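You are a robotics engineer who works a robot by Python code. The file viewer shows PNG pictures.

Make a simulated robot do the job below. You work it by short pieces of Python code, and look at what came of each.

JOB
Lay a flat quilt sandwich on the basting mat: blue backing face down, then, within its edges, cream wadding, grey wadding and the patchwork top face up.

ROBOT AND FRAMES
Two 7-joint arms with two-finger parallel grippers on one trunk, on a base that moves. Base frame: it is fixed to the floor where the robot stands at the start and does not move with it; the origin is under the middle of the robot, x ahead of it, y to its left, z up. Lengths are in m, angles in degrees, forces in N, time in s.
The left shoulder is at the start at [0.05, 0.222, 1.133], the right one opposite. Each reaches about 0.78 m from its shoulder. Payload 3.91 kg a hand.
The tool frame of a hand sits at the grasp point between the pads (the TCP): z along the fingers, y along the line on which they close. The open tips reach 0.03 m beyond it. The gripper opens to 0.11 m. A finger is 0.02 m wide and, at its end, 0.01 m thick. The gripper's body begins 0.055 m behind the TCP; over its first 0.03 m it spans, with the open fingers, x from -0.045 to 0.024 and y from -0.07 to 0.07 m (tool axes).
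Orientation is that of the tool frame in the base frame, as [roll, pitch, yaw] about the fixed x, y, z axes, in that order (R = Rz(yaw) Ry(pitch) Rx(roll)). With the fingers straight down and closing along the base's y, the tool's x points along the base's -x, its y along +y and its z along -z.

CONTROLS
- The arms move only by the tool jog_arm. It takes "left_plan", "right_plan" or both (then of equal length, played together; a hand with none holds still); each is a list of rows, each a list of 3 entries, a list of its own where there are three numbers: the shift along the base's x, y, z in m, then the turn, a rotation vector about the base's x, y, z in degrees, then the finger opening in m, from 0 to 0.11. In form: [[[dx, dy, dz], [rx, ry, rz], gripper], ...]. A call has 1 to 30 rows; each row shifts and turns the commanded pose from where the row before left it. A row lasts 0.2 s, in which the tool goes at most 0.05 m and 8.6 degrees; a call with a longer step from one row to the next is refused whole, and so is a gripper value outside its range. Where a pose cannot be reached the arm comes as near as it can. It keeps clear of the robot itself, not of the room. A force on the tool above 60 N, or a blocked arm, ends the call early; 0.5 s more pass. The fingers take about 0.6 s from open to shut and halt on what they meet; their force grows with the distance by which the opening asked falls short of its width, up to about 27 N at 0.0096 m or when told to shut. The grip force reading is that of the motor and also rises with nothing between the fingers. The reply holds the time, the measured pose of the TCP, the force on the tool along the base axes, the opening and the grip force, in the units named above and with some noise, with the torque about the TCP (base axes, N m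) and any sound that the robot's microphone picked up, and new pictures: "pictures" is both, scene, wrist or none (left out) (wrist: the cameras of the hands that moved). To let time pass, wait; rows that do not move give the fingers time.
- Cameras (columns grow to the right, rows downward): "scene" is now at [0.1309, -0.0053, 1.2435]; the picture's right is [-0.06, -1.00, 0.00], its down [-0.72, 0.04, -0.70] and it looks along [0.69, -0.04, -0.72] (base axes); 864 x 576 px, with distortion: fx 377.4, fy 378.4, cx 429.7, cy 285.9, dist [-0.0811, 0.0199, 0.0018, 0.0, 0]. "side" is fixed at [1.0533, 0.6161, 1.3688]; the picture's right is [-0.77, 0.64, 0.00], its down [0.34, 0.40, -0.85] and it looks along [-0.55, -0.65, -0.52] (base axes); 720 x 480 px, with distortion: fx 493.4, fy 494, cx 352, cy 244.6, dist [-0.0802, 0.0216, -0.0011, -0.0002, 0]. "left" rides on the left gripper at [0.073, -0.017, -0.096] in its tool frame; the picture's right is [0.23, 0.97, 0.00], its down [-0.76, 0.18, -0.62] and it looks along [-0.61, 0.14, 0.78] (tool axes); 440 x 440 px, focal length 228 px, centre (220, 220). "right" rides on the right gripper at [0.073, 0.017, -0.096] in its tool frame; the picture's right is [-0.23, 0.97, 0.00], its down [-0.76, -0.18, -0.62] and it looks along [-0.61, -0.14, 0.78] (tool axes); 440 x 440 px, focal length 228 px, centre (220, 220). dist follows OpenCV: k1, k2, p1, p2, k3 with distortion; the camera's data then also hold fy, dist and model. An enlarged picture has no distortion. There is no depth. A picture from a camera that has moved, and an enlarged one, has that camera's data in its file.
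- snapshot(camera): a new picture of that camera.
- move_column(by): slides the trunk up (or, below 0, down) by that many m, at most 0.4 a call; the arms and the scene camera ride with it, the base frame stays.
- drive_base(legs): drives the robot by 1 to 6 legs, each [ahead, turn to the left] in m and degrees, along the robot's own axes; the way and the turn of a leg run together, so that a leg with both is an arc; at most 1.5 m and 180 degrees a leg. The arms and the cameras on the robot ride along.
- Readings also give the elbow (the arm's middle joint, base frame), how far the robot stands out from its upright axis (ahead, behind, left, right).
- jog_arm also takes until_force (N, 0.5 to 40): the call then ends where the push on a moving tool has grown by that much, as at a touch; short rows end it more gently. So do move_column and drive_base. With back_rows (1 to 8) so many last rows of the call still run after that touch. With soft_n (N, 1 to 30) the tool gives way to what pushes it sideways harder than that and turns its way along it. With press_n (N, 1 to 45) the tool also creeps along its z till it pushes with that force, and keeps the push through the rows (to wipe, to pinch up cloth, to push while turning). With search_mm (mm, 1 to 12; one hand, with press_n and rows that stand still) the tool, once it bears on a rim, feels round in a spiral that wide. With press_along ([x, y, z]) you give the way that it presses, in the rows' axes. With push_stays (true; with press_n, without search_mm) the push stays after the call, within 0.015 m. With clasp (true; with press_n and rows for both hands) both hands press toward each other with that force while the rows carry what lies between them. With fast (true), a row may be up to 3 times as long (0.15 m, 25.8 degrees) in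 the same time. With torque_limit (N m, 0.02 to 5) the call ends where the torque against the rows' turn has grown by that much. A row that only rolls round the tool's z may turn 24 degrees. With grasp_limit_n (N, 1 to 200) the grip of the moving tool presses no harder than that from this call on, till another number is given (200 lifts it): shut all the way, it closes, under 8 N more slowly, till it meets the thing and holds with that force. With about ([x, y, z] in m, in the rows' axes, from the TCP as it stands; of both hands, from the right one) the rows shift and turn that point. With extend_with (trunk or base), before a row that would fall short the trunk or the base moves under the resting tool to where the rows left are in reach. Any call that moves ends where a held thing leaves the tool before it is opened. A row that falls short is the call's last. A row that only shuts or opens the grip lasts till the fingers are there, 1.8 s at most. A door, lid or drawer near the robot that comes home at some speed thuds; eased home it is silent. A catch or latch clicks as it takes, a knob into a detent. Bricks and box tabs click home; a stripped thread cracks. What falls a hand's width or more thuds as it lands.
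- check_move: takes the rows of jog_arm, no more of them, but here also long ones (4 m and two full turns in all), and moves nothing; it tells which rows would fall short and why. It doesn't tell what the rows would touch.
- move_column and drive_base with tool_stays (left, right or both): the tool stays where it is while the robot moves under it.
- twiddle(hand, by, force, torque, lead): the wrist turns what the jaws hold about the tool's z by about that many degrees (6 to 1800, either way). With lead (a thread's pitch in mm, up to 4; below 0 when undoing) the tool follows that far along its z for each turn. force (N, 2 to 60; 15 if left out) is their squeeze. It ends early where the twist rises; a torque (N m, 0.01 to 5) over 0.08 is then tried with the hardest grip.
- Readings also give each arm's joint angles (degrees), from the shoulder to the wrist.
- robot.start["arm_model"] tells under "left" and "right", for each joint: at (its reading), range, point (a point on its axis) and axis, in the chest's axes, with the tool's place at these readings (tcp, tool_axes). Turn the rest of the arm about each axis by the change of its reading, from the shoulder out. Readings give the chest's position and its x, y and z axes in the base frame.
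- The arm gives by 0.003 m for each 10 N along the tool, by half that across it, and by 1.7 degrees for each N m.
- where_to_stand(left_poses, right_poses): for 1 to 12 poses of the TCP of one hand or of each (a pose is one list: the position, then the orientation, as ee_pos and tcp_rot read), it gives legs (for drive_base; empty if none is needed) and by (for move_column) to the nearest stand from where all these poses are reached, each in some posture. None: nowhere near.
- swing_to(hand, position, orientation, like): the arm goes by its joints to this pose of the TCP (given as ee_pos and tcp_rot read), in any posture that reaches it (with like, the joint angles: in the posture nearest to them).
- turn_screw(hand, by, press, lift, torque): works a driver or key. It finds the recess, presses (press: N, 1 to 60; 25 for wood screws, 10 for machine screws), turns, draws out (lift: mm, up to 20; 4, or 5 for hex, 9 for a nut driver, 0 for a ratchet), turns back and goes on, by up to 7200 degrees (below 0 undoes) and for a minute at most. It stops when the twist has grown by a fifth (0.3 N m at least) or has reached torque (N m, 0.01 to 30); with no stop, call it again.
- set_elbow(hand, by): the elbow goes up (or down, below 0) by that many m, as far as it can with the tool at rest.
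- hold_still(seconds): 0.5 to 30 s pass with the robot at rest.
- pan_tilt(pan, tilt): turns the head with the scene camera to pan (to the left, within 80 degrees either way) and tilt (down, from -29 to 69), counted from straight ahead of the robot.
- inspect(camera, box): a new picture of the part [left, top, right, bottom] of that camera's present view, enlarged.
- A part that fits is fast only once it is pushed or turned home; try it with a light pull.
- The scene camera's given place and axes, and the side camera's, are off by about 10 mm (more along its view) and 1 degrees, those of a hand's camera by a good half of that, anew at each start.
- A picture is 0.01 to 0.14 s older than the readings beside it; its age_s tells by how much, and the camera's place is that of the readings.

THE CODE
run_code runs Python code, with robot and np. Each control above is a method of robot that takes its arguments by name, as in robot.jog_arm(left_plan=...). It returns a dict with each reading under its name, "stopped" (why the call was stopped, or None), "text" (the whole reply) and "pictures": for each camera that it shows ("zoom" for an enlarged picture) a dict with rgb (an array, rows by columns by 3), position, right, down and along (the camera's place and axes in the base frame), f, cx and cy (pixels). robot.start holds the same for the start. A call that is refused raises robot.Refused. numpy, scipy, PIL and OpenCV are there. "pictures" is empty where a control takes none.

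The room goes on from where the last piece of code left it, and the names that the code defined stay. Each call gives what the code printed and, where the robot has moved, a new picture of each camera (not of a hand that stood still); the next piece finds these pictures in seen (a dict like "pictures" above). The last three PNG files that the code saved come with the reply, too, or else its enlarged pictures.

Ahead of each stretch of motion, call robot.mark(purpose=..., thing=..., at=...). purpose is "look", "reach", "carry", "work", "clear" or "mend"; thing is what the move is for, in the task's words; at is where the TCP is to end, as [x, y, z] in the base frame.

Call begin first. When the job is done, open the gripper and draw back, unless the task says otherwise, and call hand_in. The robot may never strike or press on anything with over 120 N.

Request:
begin()

```text
The code runs in /workdir/runs/start0.
clock: 0.0
left_ee_pos: [0.4181, 0.2262, 1.1175]
left_tcp_rot: [180.0, 0.0, 180.0]
left_contact_force: [-0.3, -0.6, -0.6]
left_moment: [-0.01, 0.03, -0.03]
left_finger_gap: 0.1102
left_finger_force: 0.0
left_joint angles: [101.4, 47.7, -71.2, 99.8, 103.3, -115.2, 56.4]
left_elbow: [0.2601, 0.4277, 1.1812]
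right_ee_pos: [0.3206, -0.1169, 1.1306]
right_tcp_rot: [179.8, 0.0, 179.9]
right_contact_force: [-0.1, -0.5, 0.4]
right_moment: [-0.02, -0.03, 0.01]
right_finger_gap: 0.1098
right_finger_force: 0.1
right_joint angles: [100.7, 34.0, -62.4, 115.8, -65.4, 115.2, -90.3]
right_elbow: [0.2988, -0.3768, 1.1886]
trunk travel left (down, up): [-0.375, 0.107]
robot x, y, heading: [0.0018, 0.0009, -0.3]
stands out: [0.465, 0.293, 0.499, 0.443]
chest position: [0.0006, -0.0008, 1.1334]
chest axes: [[1.0, 0.0, 0.0], [0.0, 1.0, 0.0], [0.0, 0.0, 1.0]]
head pan, tilt: [-3.3, 45.9]
at 0 s; pictures: scene, right, left, side
```

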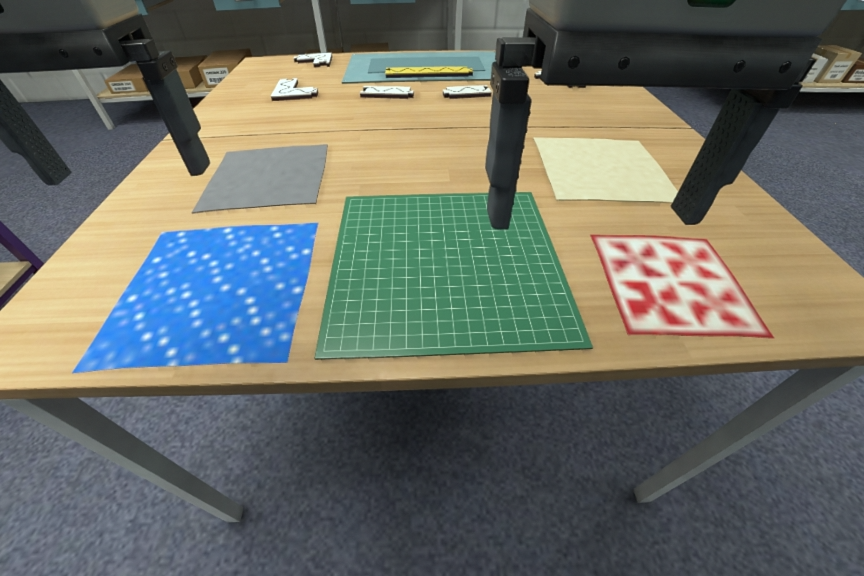

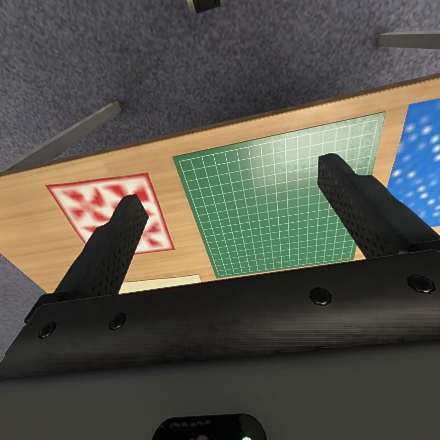

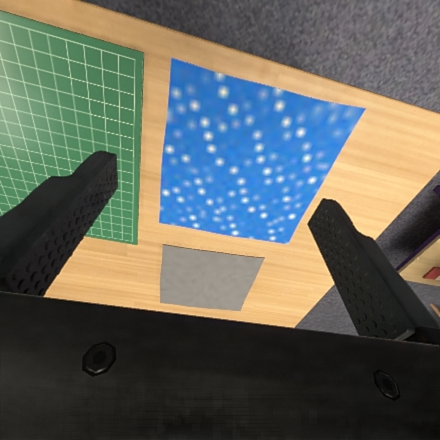

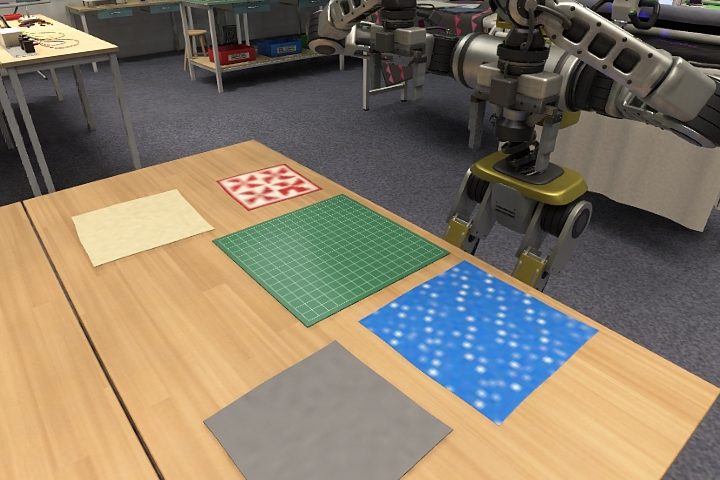

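```python
import numpy as np, cv2
from PIL import Image
print(robot.start.keys())
for k,v in robot.start['pictures'].items():
    print(k,{a:(b if a!='rgb' else b.shape) for a,b in v.items()})
print(robot.start['arm_model'])
z1=robot.inspect(camera='scene',box=[60,200,340,390])
z2=robot.inspect(camera='scene',box=[570,210,790,360])
z3=robot.inspect(camera='side',box=[200,150,335,230])
print(z1['text'])
```

```text
dict_keys(['stopped', 'text', 'clock', 'left_ee_pos', 'left_tcp_rot', 'left_contact_force', 'left_moment', 'left_finger_gap', 'left_finger_force', 'left_joint angles', 'left_elbow', 'right_ee_pos', 'right_tcp_rot', 'right_contact_force', 'right_moment', 'right_finger_gap', 'right_finger_force', 'right_joint angles', 'right_elbow', 'trunk travel left (down, up)', 'robot x, y, heading', 'stands out', 'chest position', 'chest axes', 'head pan, tilt', 'pictures', 'arm_model'])
scene {'position': array([ 0.1309, -0.0053,  1.2435]), 'right': array([-0.0582, -0.9983,  0.    ]), 'down': array([-0.7166,  0.0418, -0.6962]), 'along': array([ 0.695 , -0.0405, -0.7178]), 'f': 377.4, 'cx': 429.7, 'cy': 285.9, 'fy': 378.4, 'dist': array([-0.0811,  0.0199,  0.0018,  0.    ,  0.    ]), 'model': 'radial', 'age_s': 0.118, 'rgb': (576, 864, 3)}
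right {'position': array([ 0.2481, -0.1001,  1.2259]), 'right': array([0.2291, 0.9735, 0.0024]), 'down': array([ 0.7617, -0.1808,  0.6221]), 'along': array([ 0.6061, -0.1408, -0.7829]), 'f': 228.5, 'cx': 220.0, 'cy': 220.0, 'age_s': 0.096, 'rgb': (440, 440, 3)}
left {'position': array([0.3468, 0.2073, 1.2144]), 'right': array([-2.289e-01,  9.735e-01,  1.000e-04]), 'down': array([0.7615, 0.179 , 0.6229]), 'along': array([ 0.6064,  0.1427, -0.7823]), 'f': 228.5, 'cx': 220.0, 'cy': 220.0, 'age_s': 0.109, 'rgb': (440, 440, 3)}
side {'position': array([1.0533, 0.6161, 1.3688]), 'right': array([-0.7655,  0.6434,  0.    ]), 'down': array([ 0.3374,  0.4014, -0.8515]), 'along': array([-0.5479, -0.6518, -0.5244]), 'f': 493.4, 'cx': 352.0, 'cy': 244.6, 'fy': 494.0, 'dist': array([-0.0802,  0.0216, -0.0011, -0.0002,  0.    ]), 'model': 'radial', 'age_s': 0.12, 'rgb': (480, 720, 3)}
{'left': {'at': [101.39, 47.69, -71.16, 99.81, 103.33, -115.17, 56.45], 'range': [[-66.0, 170.0], [-23.0, 147.0], [-147.0, 147.0], [2.0, 144.0], [-164.0, 164.0], [-115.0, 115.0], [-172.0, 172.0]], 'point': [[0.05, 0.1578, 0.0], [0.05, 0.2222, 0.0], [0.1089, 0.2883, 0.0119], [0.2588, 0.4296, 0.0486], [0.3201, 0.3725, 0.092], [0.4182, 0.2249, 0.1753], [0.4182, 0.2249, 0.1203]], 'axis': [[0.0, -1.0, 0.0], [-0.1974, 0.0, 0.9803], [-0.6599, -0.7395, -0.1329], [0.4209, -0.2173, -0.8807], [-0.5009, 0.7538, -0.4254], [-0.8329, -0.5534, 0.0003], [0.0001, 0.0003, 1.0]], 'slides': [False, False, False, False, False, False, False], 'tcp': [0.4182, 0.2249, -0.0147], 'tool_axes': [[-1.0, -0.0008, 0.0001], [-0.0008, 1.0, -0.0003], [-0.0001, -0.0003, -1.0]]}, 'right': {'at': [100.66, 34.03, -62.36, 115.81, -65.37, 115.16, -90.32], 'range': [[-66.0, 170.0], [-23.0, 147.0], [-147.0, 147.0], [2.0, 144.0], [-164.0, 164.0], [-115.0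, 115.0], [-172.0, 172.0]], 'point': [[0.05, -0.1578, 0.0], [0.05, -0.2222, 0.0], [0.1227, -0.2722, 0.0137], [0.3004, -0.3741, 0.0566], [0.3192, -0.2944, 0.1034], [0.3205, -0.1173, 0.1869], [0.3205, -0.1172, 0.1319]], 'axis': [[0.0, -1.0, 0.0], [0.1849, 0.0, -0.9827], [0.8145, -0.5596, 0.1533], [-0.419, -0.3845, 0.8225], [0.0068, 0.9045, 0.4263], [-1.0, 0.0072, 0.0006], [-0.0006, 0.0013, -1.0]], 'slides': [False, False, False, False, False, False, False], 'tcp': [0.3204, -0.117, -0.0031], 'tool_axes': [[-1.0, 0.0017, 0.0006], [0.0017, 1.0, 0.0013], [-0.0006, 0.0013, -1.0]]}}
2.82 times; it has an f, cx and cy of its own
at 0 s; pictures: 002_zoom.png, 003_zoom.png, 004_zoom.png
```

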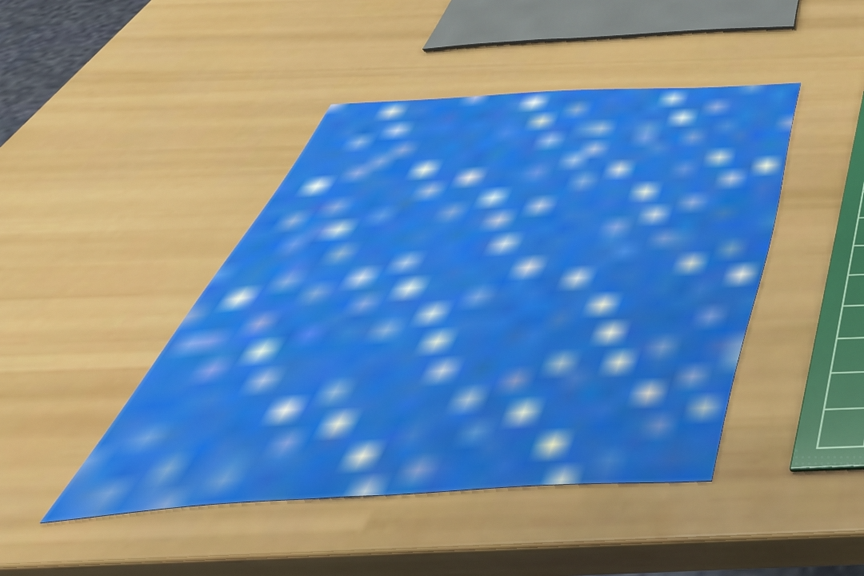

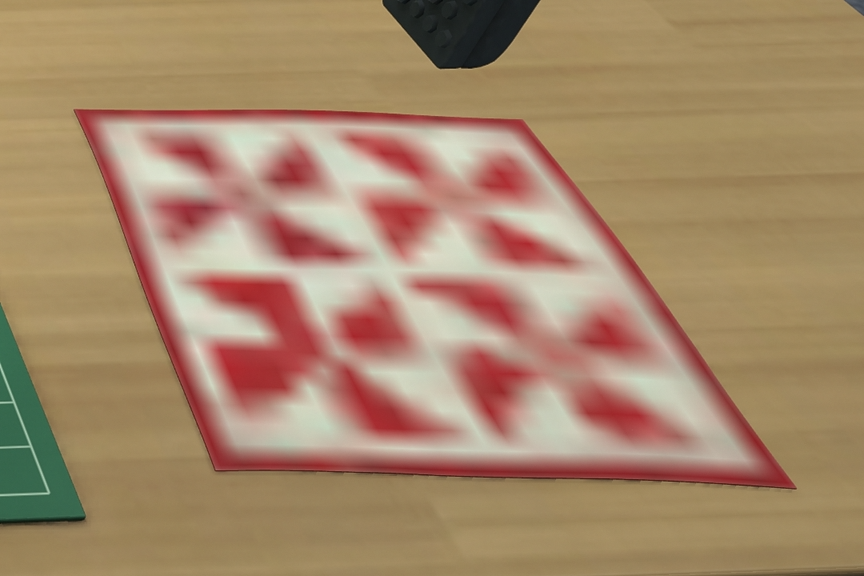

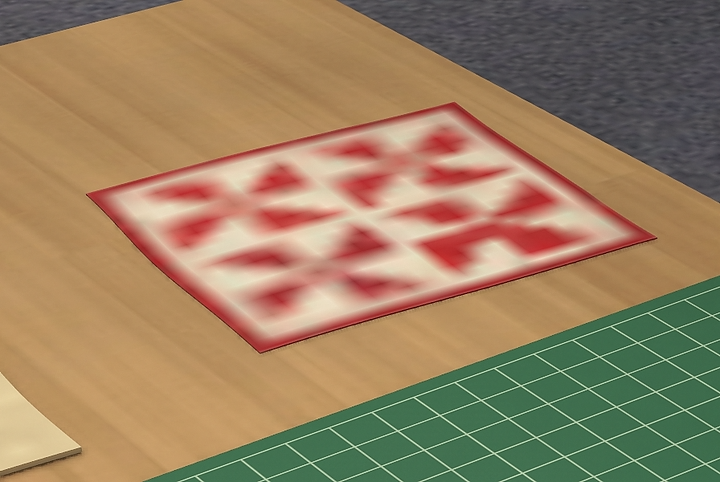

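```python
P0=robot.start['pictures']
def ray(c,uv):
    u,v=uv
    fy=c.get('fy',c['f'])
    if 'dist' in c and c['dist'] is not None:
        K=np.array([[c['f'],0,c['cx']],[0,fy,c['cy']],[0,0,1]])
        p=cv2.undistortPointsIter(np.array([[[u,v]]],float),K,np.array(c['dist'],float),None,None,(3,100,1e-10))[0,0]
    else:
        p=np.array([(u-c['cx'])/c['f'],(v-c['cy'])/fy])
    d=p[0]*np.array(c['right'])+p[1]*np.array(c['down'])+np.array(c['along'])
    return np.array(c['position'],float),d/np.linalg.norm(d)
def onz(c,uv,z):
    o,d=ray(c,uv); return o+d*(z-o[2])/d[2]
def proj(c,P):
    P=np.atleast_2d(P)-np.array(c['position'])
    X=np.stack([P@c['right'],P@c['down'],P@c['along']],1)
    x=X[:,0]/X[:,2];y=X[:,1]/X[:,2]
    if 'dist' in c and c['dist'] is not None:
        k1,k2,p1,p2,k3=c['dist']; r2=x*x+y*y
        f=1+k1*r2+k2*r2*r2+k3*r2**3
        x,y=x*f+2*p1*x*y+p2*(r2+2*x*x), y*f+p1*(r2+2*y*y)+2*p2*x*y
    return np.stack([c['f']*x+c['cx'],c.get('fy',c['f'])*y+c['cy']],1)
def tri(obs):
    A=np.zeros((3,3));b=np.zeros(3)
    for c,uv in obs:
        o,d=ray(c,uv);M=np.eye(3)-np.outer(d,d);A+=M;b+=M@o
    p=np.linalg.solve(A,b)
    res=[np.linalg.norm(np.cross(p-ray(c,uv)[0],ray(c,uv)[1])) for c,uv in obs]
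    return p,np.round(res,4)
np.set_printoptions(precision=4,suppress=True,linewidth=160)
sc,sd,lc,rc=P0['scene'],P0['side'],P0['left'],P0['right']
pts={'mat_nl':((315,358),(449,253)),'mat_nr':((592,348),(342,194)),'mat_fr':((531,192),(212,241)),'mat_fl':((346,196),(308,326)),
'blue_nl':((74,372),(599,330)),'blue_nr':((287,362),(464,261)),'blue_fr':((318,223),(359,322)),'blue_fl':((160,232),(498,424)),
'top_nl':((628,333),(285,164)),'top_nr':((773,337),(322,189))}
pts['top_nl']=((628,333),(322,189));pts['top_nr']=((773,337),(285,164));pts['top_fl']=((591,235),(248,210));pts['top_fr']=((707,238),(217,181))
pts['cream_nl']=((556,199),(214,229));pts['cream_fl']=((534,138),(95,266));pts['cream_fr']=((640,141),(72,217))
pts['grey_nl']=((192,212),(453,430));pts['grey_nr']=((317,203),(334,341));pts['grey_fr']=((328,145),(204,422))
for k,(a,b) in pts.items(): print(k,*tri([(sc,a),(sd,b)]))
z1=robot.inspect(camera='scene',box=[170,125,350,235])
z2=robot.inspect(camera='side',box=[50,170,230,280])
z3=robot.inspect(camera='side',box=[340,245,620,440])
```

```text
mat_nl [0.3927 0.1208 0.8547] [0.0013 0.0013]
mat_nr [ 0.3847 -0.2207  0.8546] [0.0037 0.0037]
mat_fr [ 0.7253 -0.2239  0.8596] [0.0089 0.0089]
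mat_fl [0.7318 0.1185 0.8625] [0.0067 0.0067]
blue_nl [0.3854 0.424  0.855 ] [0.0017 0.0017]
blue_nr [0.3899 0.1556 0.8525] [0.0016 0.0016]
blue_fr [0.6613 0.1596 0.8572] [0.0054 0.0054]
blue_fl [0.6579 0.429  0.861 ] [0. 0.]
top_nl [ 0.4035 -0.2759  0.8546] [0.0046 0.0046]
top_nr [ 0.3823 -0.4724  0.8545] [0.0059 0.0059]
top_fl [ 0.5994 -0.2955  0.8572] [0.0067 0.0067]
top_fr [ 0.5788 -0.4904  0.8588] [0.0093 0.0093]
cream_nl [ 0.7    -0.2644  0.8602] [0.0084 0.0084]
cream_fl [ 0.9406 -0.2844  0.8633] [0.0117 0.0117]
cream_fr [ 0.9225 -0.5314  0.8626] [0.0133 0.0133]
grey_nl [0.7102 0.3957 0.8623] [0.0033 0.0033]
grey_nr [0.7199 0.17   0.8591] [0.0054 0.0054]
grey_fr [0.9406 0.1815 0.8635] [0.009 0.009]
at 0 s; pictures: 005_zoom.png, 006_zoom.png, 007_zoom.png
```

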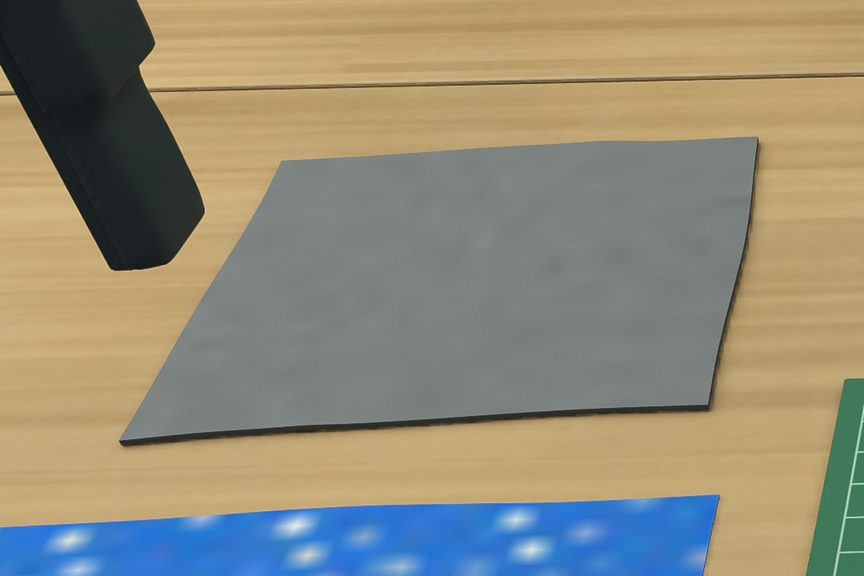

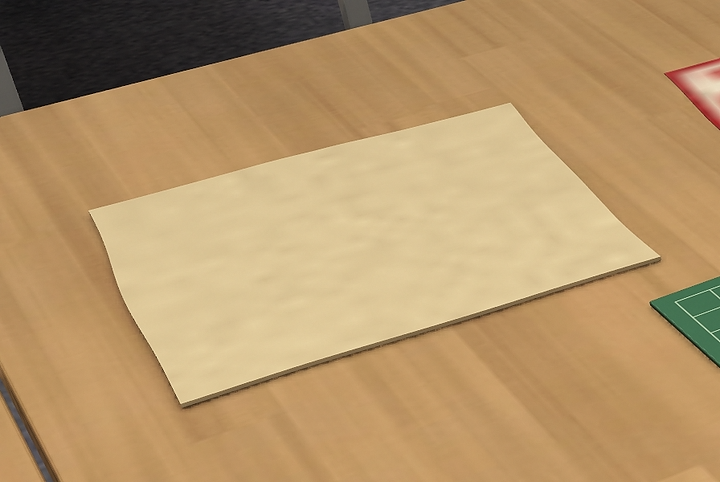

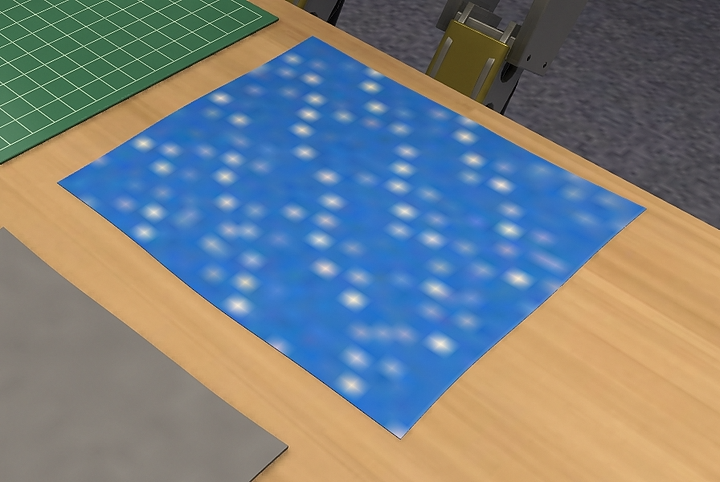

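```python
z1=robot.inspect(camera='side',box=[400,80,660,320])
z2=robot.inspect(camera='right',box=[110,0,330,160])
z3=robot.inspect(camera='left',box=[130,30,390,290])
for uv in [(0,391),(200,386),(430,379),(650,368),(860,357)]:
    print(uv,onz(sc,uv,0.854))
for uv in [(255,141),(400,216),(718,386)]:
    print(uv,onz(sd,uv,0.854))
```

```text
(0, 391) [0.3638 0.5018 0.854 ]
(200, 386) [0.361  0.2518 0.854 ]
(430, 379) [ 0.3577 -0.0189  0.854 ]
(650, 368) [ 0.3542 -0.2871  0.854 ]
(860, 357) [ 0.3486 -0.5804  0.854 ]
(255, 141) [ 0.3551 -0.6733  0.854 ]
(400, 216) [ 0.3576 -0.0475  0.854 ]
(718, 386) [0.3662 0.596  0.854 ]
at 0 s; pictures: 008_zoom.png, 009_zoom.png, 010_zoom.png
```

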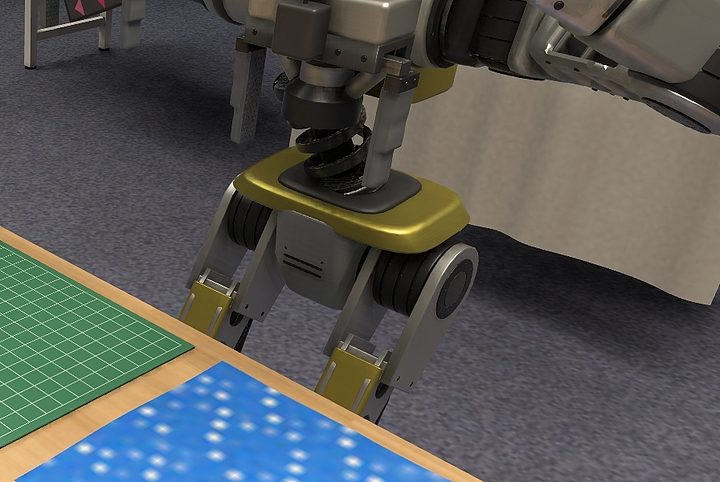

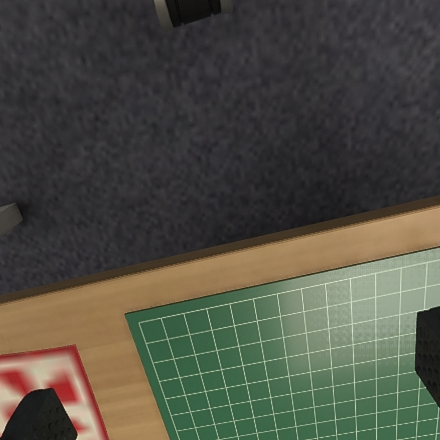

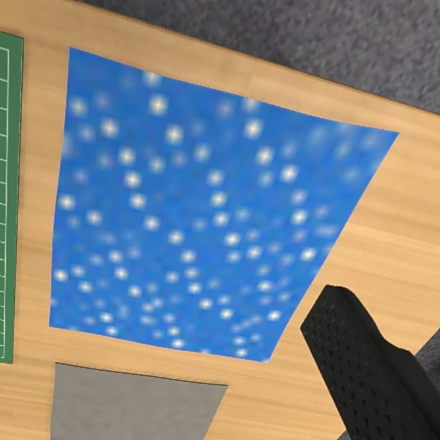

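```python
from scipy.optimize import least_squares
zc=z1['pictures']['zoom']
def sym(a,b):
    f=lambda p: np.r_[proj(zc,[p[0],p[1],p[2]])[0]-a,proj(zc,[p[0],-p[1],p[2]])[0]-b]
    r=least_squares(f,[0.1,0.15,0.7]); return r.x,r.fun
print('pelvis',sym((418,247),(237,190)))
print('thigh top',sym((357,357),(211,285)))
print('waist',[onz(zc,(318,105),z) for z in (0.8,0.85,0.9)])
import inspect as _i
print([m for m in dir(robot) if not m.startswith('_')])
# full-scene views with sharp zooms
Z={}
def zoom(cam,box):
    r=robot.inspect(camera=cam,box=box); return r['pictures']['zoom']
Z['sc_mat']=zoom('scene',[300,175,610,375])
Z['sd_mat']=zoom('side',[200,180,460,340])
Z['rc_mat']=zoom('right',[160,80,400,320])
```

```text
pelvis (array([-0.0153,  0.1358,  0.8333]), array([-1.6901,  4.4964,  1.9438, -5.1713]))
thigh top (array([0.0418, 0.1204, 0.6962]), array([ 0.5306, -1.1213, -0.5983,  1.2644]))
waist [array([-0.4908, -0.323 ,  0.8   ]), array([-0.3551, -0.2404,  0.85  ]), array([-0.2193, -0.1579,  0.9   ])]
['Refused', 'start']
at 0 s; pictures: 011_zoom.png, 012_zoom.png, 013_zoom.png
```

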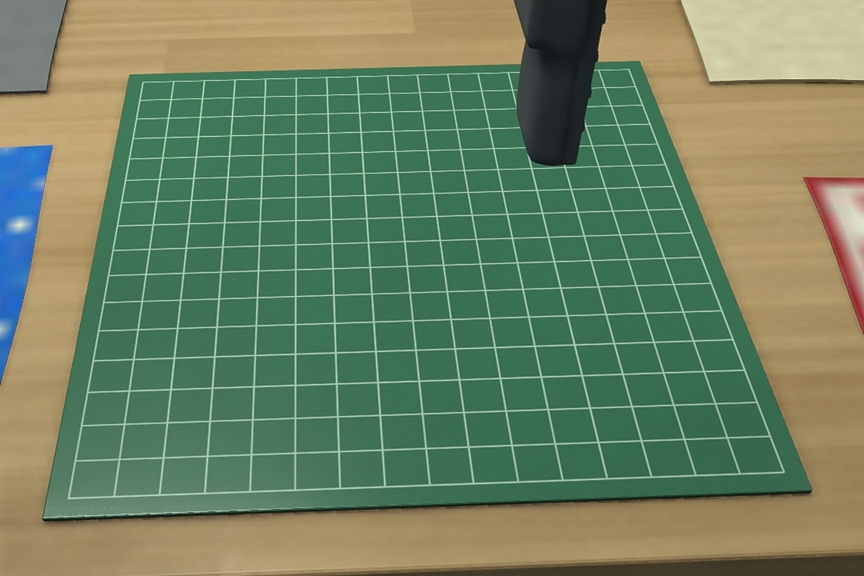

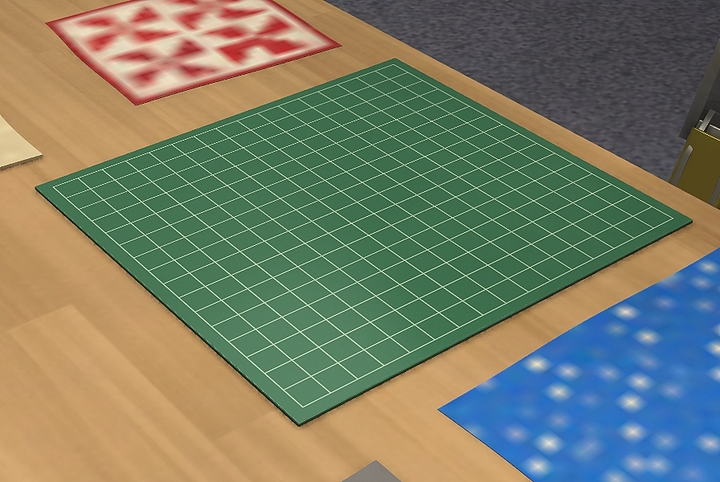

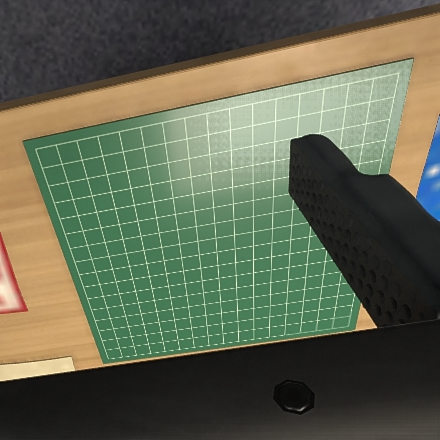

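```python
from scipy.spatial.transform import Rotation as Rot
from scipy import ndimage as ndi
def camR(c): 
    M=np.stack([c['right'],c['down'],c['along']],1); U,_,Vt=np.linalg.svd(M); return U@Vt
def adj(c,p):
    R=Rot.from_rotvec(p[3:6]).as_matrix()@camR(c)
    d=dict(c); d['position']=np.array(c['position'])+p[:3]; d['right'],d['down'],d['along']=R[:,0],R[:,1],R[:,2]; return d
def matpt(m,ab):   # m=(cx,cy,z,yaw,scale)
    ab=np.atleast_2d(ab)*m[4]; c,s=np.cos(m[3]),np.sin(m[3])
    return np.stack([m[0]+c*ab[:,0]-s*ab[:,1],m[1]+s*ab[:,0]+c*ab[:,1],np.full(len(ab),m[2])],1)
G=np.arange(-8,9)*0.02
def gridobs(c,m,rng=0.005,thr=12):
    """find the grid lines near where camera c predicts them; returns list of (kind,value,uv)"""
    img=c['rgb'].astype(float); g=img[...,0]*0.6+img[...,2]*0.4
    out=[]; t=np.linspace(-rng,rng,41)
    for kind in (0,1):
        for a in G:
            for b in (G[:-1]+0.01):
                prof=0; ok=True
                for db in (-0.003,0,0.003):
                    ab=np.stack([a+t,np.full_like(t,b+db)],1)
                    if kind: ab=ab[:,::-1]
                    uv=proj(c,matpt(m,ab))
                    if uv.min()<1 or uv[:,0].max()>img.shape[1]-2 or uv[:,1].max()>img.shape[0]-2: ok=False;break
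                    prof=prof+ndi.map_coordinates(g,[uv[:,1],uv[:,0]],order=1)/3
                if not ok: continue
                e=[img[int(round(uv[i,1])),int(round(uv[i,0]))] for i in (0,-1)]
                if not all(x[1]>x[0]+12 and x[1]>x[2]+6 and x[1]>50 for x in e): continue
                base=np.linspace(prof[:3].mean(),prof[-3:].mean(),len(t)); p=prof-base
                i=p.argmax()
                if p[i]<thr or i<4 or i>36: continue
                w=np.clip(p-0.5*p[i],0,None); t0=(w*t).sum()/w.sum()
                ab=np.array([a+t0,b]); 
                if kind: ab=ab[::-1]
                out.append((kind,a,proj(c,matpt(m,ab))[0],b))
    return out
def lineres(c,m,obs):
    k=np.array([o[0] for o in obs]);a=np.array([o[1] for o in obs]);b=np.array([o[3] for o in obs]);uv=np.array([o[2] for o in obs])
    def P(bb):
        ab=np.where(k[:,None]==0,np.stack([a,bb],1),np.stack([bb,a],1)); return proj(c,matpt(m,ab))
    p0,p1=P(b-0.005),P(b+0.005); d=p1-p0; d/=np.linalg.norm(d,axis=1)[:,None]
    return (uv-p0)[:,0]*d[:,1]-(uv-p0)[:,1]*d[:,0]
m0=np.array([0.558,-0.051,0.856,0,1.0])
def initcam(c,ab,uv,m):
    f=lambda p: np.r_[(proj(adj(c,p),matpt(m,ab))-uv).ravel(),p[:3]/0.03,p[3:]/0.05]
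    return least_squares(f,np.zeros(6)).x
AB=np.array([[-.16,.16],[-.16,-.16],[.16,-.16],[.16,.16]])
ini={'sc_mat':(AB,[[69,498],[783,472],[629,69],[142,82]]),'sd_mat':(AB,[[675,220],[394,63],[53,187],[302,406]]),
 'rc_mat':(AB*17/16,[[413,58],[23,141],[104,364],[357,331]])}
Z['lc_mat']=zoom('left',[0,0,260,260])
OBS={};PP={}
for k,(ab,uv) in ini.items():
    p=initcam(Z[k],ab,np.array(uv,float),m0)
    for it in range(2):
        ob=gridobs(adj(Z[k],p),m0)
        r=least_squares(lambda q: lineres(adj(Z[k],q),m0,ob),p,loss='soft_l1',f_scale=0.3); p=r.x
    OBS[k]=ob;PP[k]=p
    print(k,len(ob),np.std(r.fun),p[:3],np.degrees(p[3:]))
```

```text
sc_mat 517 0.1742296688952887 [ 0.0102 -0.0057 -0.0007] [0.2751 1.235  1.0137]
sd_mat 544 0.10288076172961139 [-0.0058  0.0067  0.0062] [ 0.0426 -0.2376  0.7146]
rc_mat 487 0.12203505927673053 [ 0.0027 -0.0068  0.002 ] [-0.1609  0.0235  1.0276]
at 0 s; pictures: 014_zoom.png
```

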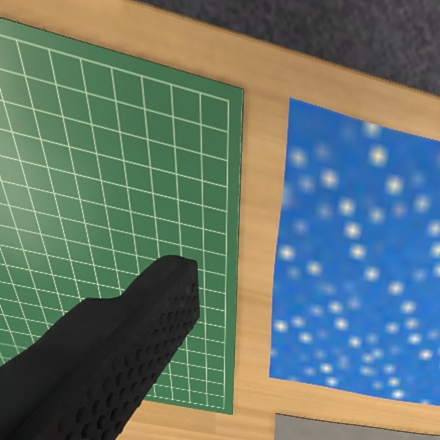

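```python
k='lc_mat'
p=initcam(Z[k],np.array([[-.16,.16],[.17,.17],[-.17,.17],[-.16,0.06]]),np.array([[229,100],[232,414],[243,89],[80,60]],float),m0)
for it in range(3):
    ob=gridobs(adj(Z[k],p),m0)
    r=least_squares(lambda q: lineres(adj(Z[k],q),m0,ob),p,loss='soft_l1',f_scale=0.3); p=r.x
OBS[k]=ob;PP[k]=p;print(k,len(ob),np.std(r.fun),p[:3],np.degrees(p[3:]))
ks=['sc_mat','sd_mat','rc_mat','lc_mat']; sig={'sc_mat':(0.008,0.8),'sd_mat':(0.008,0.8),'rc_mat':(0.004,0.45),'lc_mat':(0.004,0.45)}
def F(x,free):
    m=np.r_[x[:4],x[4] if free else 1.0]; res=[[(x[4]-1)*(0 if free else 1)]]
    for i,k in enumerate(ks):
        p=x[5+6*i:11+6*i]; res+= [lineres(adj(Z[k],p),m,OBS[k])/0.25,p[:3]/sig[k][0],np.degrees(p[3:])/sig[k][1]]
    return np.concatenate(res)
for free in (True,False):
    r=least_squares(F,np.r_[m0,np.concatenate([PP[k] for k in ks])],args=(free,),loss='soft_l1',f_scale=2)
    print('mat',r.x[:5],np.degrees(r.x[3]))
    for i,k in enumerate(ks): p=r.x[5+6*i:11+6*i];print(k,p[:3],np.degrees(p[3:]))
MAT=np.r_[r.x[:4],1.0]
CP={n:r.x[5+6*i:11+6*i] for i,n in enumerate(['scene','side','right','left'])}
scA,sdA=adj(sc,CP['scene']),adj(sd,CP['side'])
for k,(a,b) in pts.items(): print(k,*tri([(scA,a),(sdA,b)]))
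```

```text
lc_mat 218 0.12769684133807763 [ 0.0047  0.0002 -0.0139] [-0.1958 -0.1107  0.8488]
mat [ 0.5515 -0.0508  0.8602 -0.0151  0.9962] -0.8626221844197377
sc_mat [0.006  0.0006 0.002 ] [0.2849 1.2334 0.1511]
sd_mat [-0.004  -0.0031  0.0084] [ 0.0409 -0.2377 -0.1482]
rc_mat [-0.0034 -0.0018  0.0048] [-0.1629  0.0256  0.1641]
lc_mat [ 0.0029  0.0024 -0.011 ] [-0.1925 -0.1062 -0.0145]
mat [ 0.5522 -0.0514  0.8587 -0.0151  1.    ] -0.863968681818527
sc_mat [0.0051 0.0002 0.002 ] [0.2849 1.2334 0.1497]
sd_mat [-0.0014 -0.0012  0.0089] [ 0.0408 -0.2377 -0.1495]
rc_mat [-0.0039 -0.0025  0.0047] [-0.163   0.0257  0.1627]
lc_mat [ 0.0028  0.0028 -0.0112] [-0.1923 -0.1062 -0.0158]
mat_nl [0.3868 0.1202 0.857 ] [0.0007 0.0007]
mat_nr [ 0.3808 -0.2183  0.8568] [0.0003 0.0003]
mat_fr [ 0.72   -0.2232  0.8575] [0.0005 0.0005]
mat_fl [0.7239 0.1161 0.8596] [0.0007 0.0007]
blue_nl [0.3794 0.4234 0.8564] [0.0013 0.0013]
blue_nr [0.384  0.1548 0.8547] [0.0002 0.0002]
blue_fr [0.6531 0.1572 0.8553] [0.0007 0.0007]
blue_fl [0.649  0.4267 0.8578] [0.0016 0.0016]
top_nl [ 0.3997 -0.2732  0.8564] [0.0002 0.0002]
top_nr [ 0.3793 -0.4683  0.8561] [0.001 0.001]
top_fl [ 0.5947 -0.2936  0.8567] [0.0004 0.0004]
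top_fr [ 0.575  -0.4871  0.8581] [0.0017 0.0017]
cream_nl [ 0.6949 -0.2633  0.8584] [0.0002 0.0002]
cream_fl [ 0.9359 -0.2845  0.8584] [0.0002 0.0002]
cream_fr [ 0.9183 -0.5297  0.8578] [0.0011 0.0011]
grey_nl [0.7011 0.3929 0.858 ] [0.0008 0.0008]
grey_nr [0.7116 0.1673 0.8561] [0.0001 0.0001]
grey_fr [0.9343 0.1781 0.8563] [0.0007 0.0007]
at 0 s; pictures: none, as the robot has not moved
```

```python
zc=adj(z1['pictures']['zoom'],CP['side'])
def ony(c,uv,y):
    o,d=ray(c,uv); return o+d*(y-o[1])/d[1]
for n,uv in dict(waist=(318,105),spring=(340,182),pelv_front=(322,212),belly=(303,265)).items(): print(n,ony(zc,uv,0.0))
print('pelvis',sym((418,247),(237,190)),sym((415,232),(238,176)))
print('thigh top',sym((357,357),(211,285)))
for y in (0.15,0.17,0.19): print('hip axis',ony(zc,(456,287),y),'hip top',ony(zc,(460,243),y))
for uv in [(0,391),(200,386),(430,379),(650,368),(860,357)]: print(uv,onz(scA,uv,0.854))
AM=robot.start['arm_model']
def fk(h,q,full=False):
    m=AM[h]; R=np.eye(3); t=np.zeros(3); ps=[];ax=[]
    for i in range(7):
        a=np.array(m['axis'][i]);a/=np.linalg.norm(a);p=np.array(m['point'][i])
        ps.append(R@p+t);ax.append(R@a)
        Ri=Rot.from_rotvec(a*np.radians(q[i]-m['at'][i])).as_matrix()
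        t=R@(p-Ri@p)+t; R=R@Ri
    T=np.array(m['tool_axes']).T
    if full: return R@np.array(m['tcp'])+t,R@T,np.array(ps),np.array(ax)
    return R@np.array(m['tcp'])+t,R@T
def Rz(d): return Rot.from_euler('z',d,degrees=True).as_matrix()
def Ry(d): return Rot.from_euler('y',d,degrees=True).as_matrix()
def Rx(d): return Rot.from_euler('x',d,degrees=True).as_matrix()
def eul(R): return Rot.from_matrix(R).as_euler('xyz',degrees=True)
def Rof(e): return Rot.from_euler('xyz',e,degrees=True).as_matrix()
RD=Rof([180,0,180])
RL=Rz(-90)@RD; RR=Rz(90)@RD   # cameras on the outer sides
print(RL,eul(RL),RR,eul(RR))
w=robot.where_to_stand(left_poses=[[0.70,-0.283,0.885]+list(eul(RL))],right_poses=[[0.685,-0.49,0.885]+list(eul(RR))]);print(w['text'])
w=robot.where_to_stand(left_poses=[[0.715,0.375,0.885]+list(eul(RL))],right_poses=[[0.725,0.187,0.885]+list(eul(RR))]);print(w['text'])
w=robot.where_to_stand(left_poses=[[0.635,0.41,0.885]+list(eul(RL))],right_poses=[[0.635,0.175,0.885]+list(eul(RR))]);print(w['text'])
w=robot.where_to_stand(left_poses=[[0.40,0.41,0.885]+list(eul(RL))],right_poses=[[0.40,0.175,0.885]+list(eul(RR))]);print(w['text'])
```

```text
waist [0.0359 0.     0.9988]
spring [-0.05    0.      0.8754]
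pelv_front [-0.0192  0.      0.8412]
belly [0.0037 0.     0.7699]
pelvis (array([-0.0197,  0.1361,  0.8355]), array([-1.6695,  4.4498,  1.919 , -5.1147])) (array([-0.011 ,  0.132 ,  0.8586]), array([-1.2674,  3.48  ,  1.4533, -3.9906]))
thigh top (array([0.0383, 0.1206, 0.6982]), array([ 0.5602, -1.1869, -0.6314,  1.3377]))
hip axis [-0.132   0.15    0.7504] hip top [-0.106   0.15    0.8244]
hip axis [-0.0811  0.17    0.7774] hip top [-0.0562  0.17    0.8482]
hip axis [-0.0302  0.19    0.8044] hip top [-0.0064  0.19    0.872 ]
(0, 391) [0.3589 0.504  0.854 ]
(200, 386) [0.3561 0.2534 0.854 ]
(430, 379) [ 0.3528 -0.0161  0.854 ]
(650, 368) [ 0.3493 -0.2815  0.854 ]
(860, 357) [ 0.3438 -0.5697  0.854 ]
[[-0.  1.  0.]
 [ 1.  0.  0.]
 [ 0.  0. -1.]] [180.   0.  90.] [[-0. -1. -0.]
 [-1.  0.  0.]
 [ 0.  0. -1.]] [-180.    0.  -90.]
legs: [[0.0, -53.1], [0.375, 0.0], [0.0, 53.1]]
by: 0.0
legs: [[0.0, 45.0], [0.3182, 0.0], [0.0, -45.0]]
by: 0.0
legs: [[0.0, 33.7], [0.2704, 0.0], [0.0, -33.7]]
by: 0.0
legs: [[0.0, 45.0], [0.1061, 0.0], [0.0, -45.0]]
by: 0.0
at 0 s; pictures: scene, side
```

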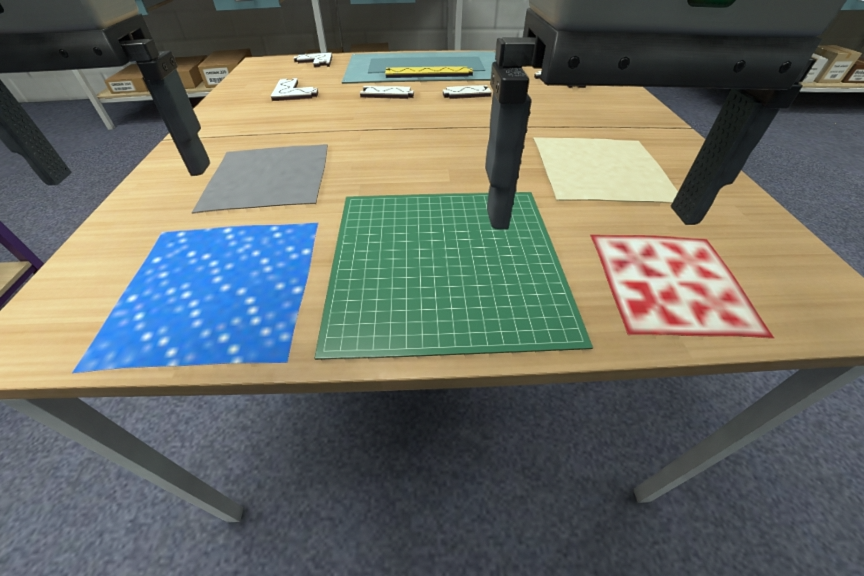

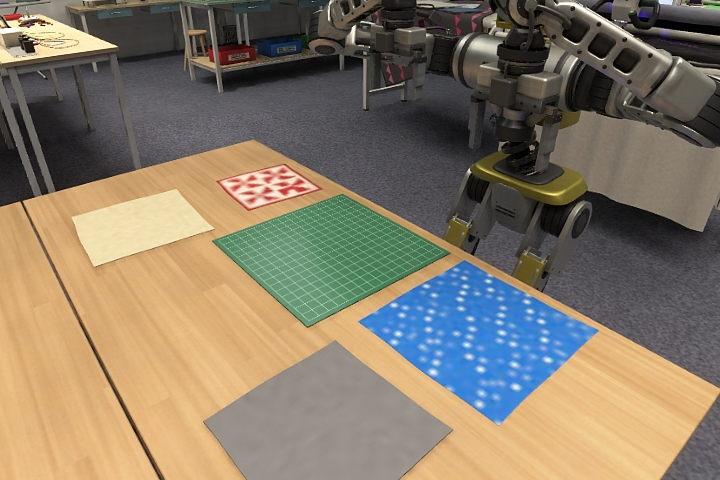

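```python
S=robot.start
def pose(h,s=None):
    s=s or S; return np.array(s[h+'_ee_pos'],float),Rof(s[h+'_tcp_rot'])
def rows_from(p0,R0,wps):
    rows=[];p,R=p0,R0
    for (q,Q,g) in wps:
        rows.append([list(map(float,np.array(q)-p)),list(map(float,Rot.from_matrix(Q@R.T).as_rotvec(degrees=True))),float(g)]);p,R=np.array(q),Q
    return rows
def tohere(p,R,stand,s=None):
    s=s or S; bx,by,th,dz=stand; cx,cy,ch=s['robot x, y, heading']
    pc=Rz(-th)@(np.array(p)-[bx,by,dz]); return Rz(ch)@pc+[cx,cy,0],Rz(ch-th)@R
def chk(stand,L,Rr):
    a=rows_from(*pose('left'),[(*tohere(p,R,stand),0.04) for p,R in L])
    b=rows_from(*pose('right'),[(*tohere(p,R,stand),0.04) for p,R in Rr])
    return robot.check_move(left_plan=a,right_plan=b)
r=chk((0.2,0,20,0),[([0.635,0.41,0.96],RL),([0.635,0.41,0.885],RL)],[([0.635,0.175,0.96],RR),([0.635,0.175,0.885],RR)]);print(r)
r=chk((0.0,0,0,0),[([0.40,0.41,0.96],RL),([0.40,0.41,0.885],RL)],[([0.40,0.175,0.96],RR),([0.40,0.175,0.885],RR)]);print(r['text'])
r=chk((0.2,0,-30,0),[([0.70,-0.283,0.96],RL),([0.70,-0.283,0.885],RL)],[([0.685,-0.49,0.96],RR),([0.685,-0.49,0.885],RR)]);print(r['text'])
```

```text
{'stopped': None, 'text': 'right hand would fall short: row 1, 2 (row 1: joint 7 at its end (1 is at the shoulder); short by 0.022 m and 6.0 degrees; another posture of the arm reaches the last pose; with extend_with the robot looks for a place from which the rows are in reach)', 'right hand would fall short': 'row 1, 2 (row 1: joint 7 at its end (1 is at the shoulder); short by 0.022 m and 6.0 degrees; another posture of the arm reaches the last pose; with extend_with the robot looks for a place from which the rows are in reach)', 'pictures': {}}
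right hand would fall short: row 1, 2 (row 1: joint 7 at its end (1 is at the shoulder); short by 0.051 m and 13.0 degrees; the last pose is in reach with the trunk moved by 0.05 m; with extend_with the robot looks for a place from which the rows are in reach)
right hand would fall short: row 1, 2 (row 1: joint 7 at its end (1 is at the shoulder); short by 0.222 m and 69.0 degrees; no clear posture reaches the last pose from here; it does with the base 0.1 m ahead and 0.0 to the left; it does with the tool turned by [15.0, -26.0, 0.0] degrees about the base axes; with extend_with the robot looks for a place from which the rows are in reach)
at 0 s; pictures: scene, side
```

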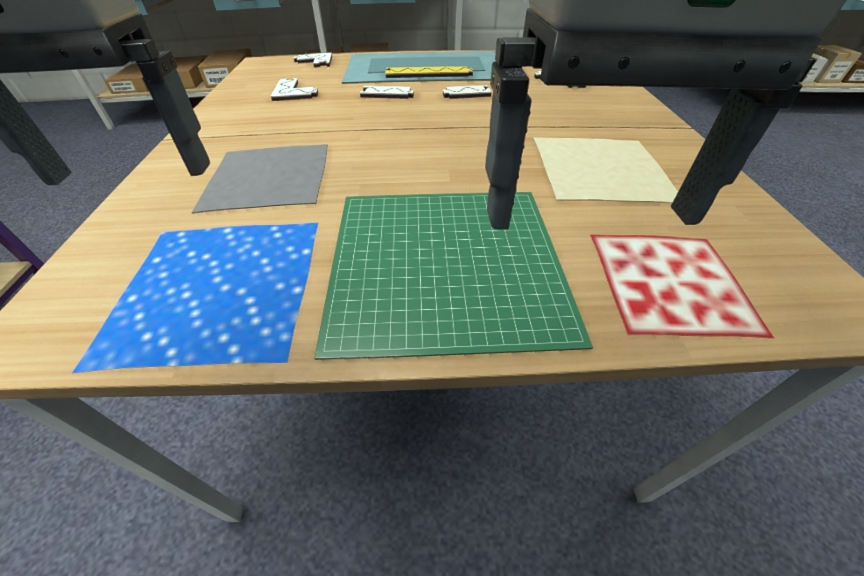

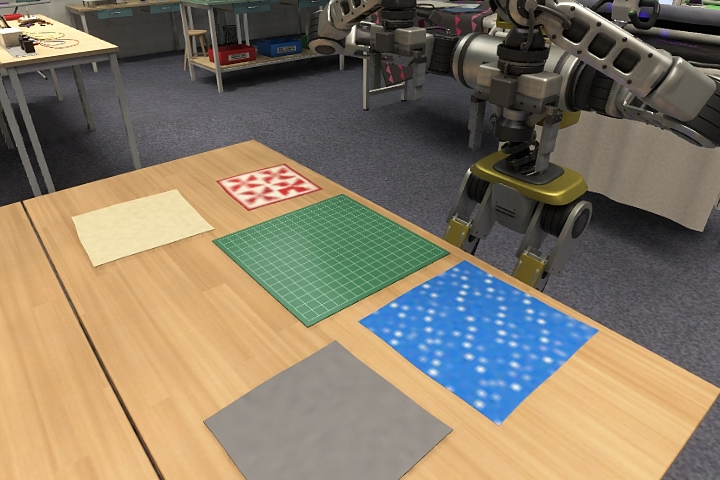

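```python
def T(name,stand,L,Rr,RLh=RL,RRh=RL):
    r=chk(stand,[(np.array(p),RLh) for p in L],[(np.array(p),RRh) for p in Rr]); print(name,stand,'->',r['text'][:330])
def updown(p,h=0.96): return [[p[0],p[1],h],[p[0],p[1],0.885]]
for st in [(0.2,0,20,0),(0.2,0,25,0),(0.2,0.05,15,0)]:
    T('blue far',st,updown((0.635,0.41)),updown((0.635,0.175)))
for st in [(0,0,0,0),(0.05,0,10,0),(0.1,0,15,0),(0.15,0,20,0),(0.2,0,25,0)]:
    T('blue near',st,updown((0.40,0.41)),updown((0.40,0.175)))
for st in [(0.2,0,-25,0),(0.2,0,-30,0),(0.2,0,-35,0),(0.22,0,-30,0)]:
    T('cream',st,updown((0.71,-0.283)),updown((0.695,-0.49)))
for st in [(0.2,0,20,0),(0.2,0,25,0),(0.2,0,30,0)]:
    T('grey',st,updown((0.72,0.375)),updown((0.73,0.187)))
for st in [(0.2,0,-30,0),(0.2,0,-40,0),(0.1,0,-25,0)]:
    T('top near',st,updown((0.415,-0.29)),updown((0.398,-0.453)))
    T('top far',st,updown((0.577,-0.308)),updown((0.56,-0.47)))
for st in [(0.2,0,-30,0),(0.2,0,0,0),(0.2,0,25,0),(0.15,0,0,0)]:
    T('lay near',st,updown((0.44,0.066)),updown((0.44,-0.168)))
    T('lay far',st,updown((0.675,0.066)),updown((0.675,-0.168)))
```

```text
blue far (0.2, 0, 20, 0) -> every row is in reach
blue far (0.2, 0, 25, 0) -> every row is in reach
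blue far (0.2, 0.05, 15, 0) -> every row is in reach
blue near (0, 0, 0, 0) -> every row is in reach
blue near (0.05, 0, 10, 0) -> every row is in reach
blue near (0.1, 0, 15, 0) -> every row is in reach
blue near (0.15, 0, 20, 0) -> every row is in reach
blue near (0.2, 0, 25, 0) -> every row is in reach
cream (0.2, 0, -25, 0) -> left hand would fall short: row 1, 2 (row 1: joint 2 at its end (1 is at the shoulder); short by 0.012 m and 2.0 degrees; no clear posture reaches the last pose from here; it does with the base 0.1 m ahead and 0.0 to the left; it does with the tool turned by [-10.0, -28.0, 0.0] degrees about the base axes; with extend_with the r
cream (0.2, 0, -30, 0) -> right hand would fall short: row 1, 2 (row 1: the arm is stretched; short by 0.046 m and 7.0 degrees; no clear posture reaches the last pose from here; it does with the base 0.1 m ahead and 0.0 to the left; it does with the tool turned by [-8.0, -29.0, 0.0] degrees about the base axes; with extend_with the robot looks for a plac
cream (0.2, 0, -35, 0) -> right hand would fall short: row 1, 2 (row 1: the arm is stretched; short by 0.068 m and 9.0 degrees; no clear posture reaches the last pose from here; it does with the base 0.2 m ahead and 0.0 to the left; with extend_with the robot looks for a place from which the rows are in reach)
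cream (0.22, 0, -30, 0) -> right hand would fall short: row 1, 2 (row 1: the arm is stretched; short by 0.025 m and 4.0 degrees; no clear posture reaches the last pose from here; it does with the base 0.1 m ahead and 0.0 to the left; it does with the tool turned by [15.0, -26.0, 0.0] degrees about the base axes; with extend_with the robot looks for a plac
grey (0.2, 0, 20, 0) -> every row is in reach
grey (0.2, 0, 25, 0) -> left hand would fall short: row 1, 2 (row 1: joint 4 at its end (1 is at the shoulder); short by 0.007 m and 2.0 degrees; no clear posture reaches the last pose from here; it does with the base 0.1 m ahead and 0.0 to the left; it does with the tool turned by [10.0, -28.0, 0.0] degrees about the base axes; with extend_with the ro
grey (0.2, 0, 30, 0) -> left hand would fall short: row 1, 2 (row 1: joint 4 at its end (1 is at the shoulder); short by 0.032 m and 12.0 degrees; no clear posture reaches the last pose from here; it does with the base 0.1 m ahead and 0.0 to the left; it does with the tool turned by [8.0, -29.0, 0.0] degrees about the base axes; with extend_with the ro
top near (0.2, 0, -30, 0) -> every row is in reach
top far (0.2, 0, -30, 0) -> every row is in reach
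top near (0.2, 0, -40, 0) -> every row is in reach
top far (0.2, 0, -40, 0) -> every row is in reach
top near (0.1, 0, -25, 0) -> every row is in reach
top far (0.1, 0, -25, 0) -> left hand would fall short: row 1, 2 (row 1: joint 2 at its end (1 is at the shoulder); short by 0.013 m and 2.0 degrees; no clear posture reaches the last pose from here; it does with the base 0.1 m ahead and 0.0 to the left; it does with the tool turned by [-10.0, -28.0, 0.0] degrees about the base axes; with extend_with the r
lay near (0.2, 0, -30, 0) -> left hand would fall short: row 1, 2 (row 1: joint 4 at its end (1 is at the shoulder); short by 0.095 m and 19.0 degrees; the last pose is in reach with the trunk moved by -0.25 m; with extend_with the robot looks for a place from which the rows are in reach)
lay far (0.2, 0, -30, 0) -> every row is in reach
lay near (0.2, 0, 0, 0) -> right hand would fall short: row 1, 2 (row 1: joint 4 at its end (1 is at the shoulder); short by 0.033 m and 15.0 degrees; the last pose is in reach with the trunk moved by 0.05 m; with extend_with the robot looks for a place from which the rows are in reach)
lay far (0.2, 0, 0, 0) -> every row is in reach
lay near (0.2, 0, 25, 0) -> right hand would fall short: row 1, 2 (row 1: joint 4 at its end (1 is at the shoulder); short by 0.147 m and 61.0 degrees; the last pose is in reach with the trunk moved by -0.35 m; with extend_with the robot looks for a place from which the rows are in reach)
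lay far (0.2, 0, 25, 0) -> every row is in reach
lay near (0.15, 0, 0, 0) -> every row is in reach
lay far (0.15, 0, 0, 0) -> every row is in reach
at 0 s; pictures: scene, side
```

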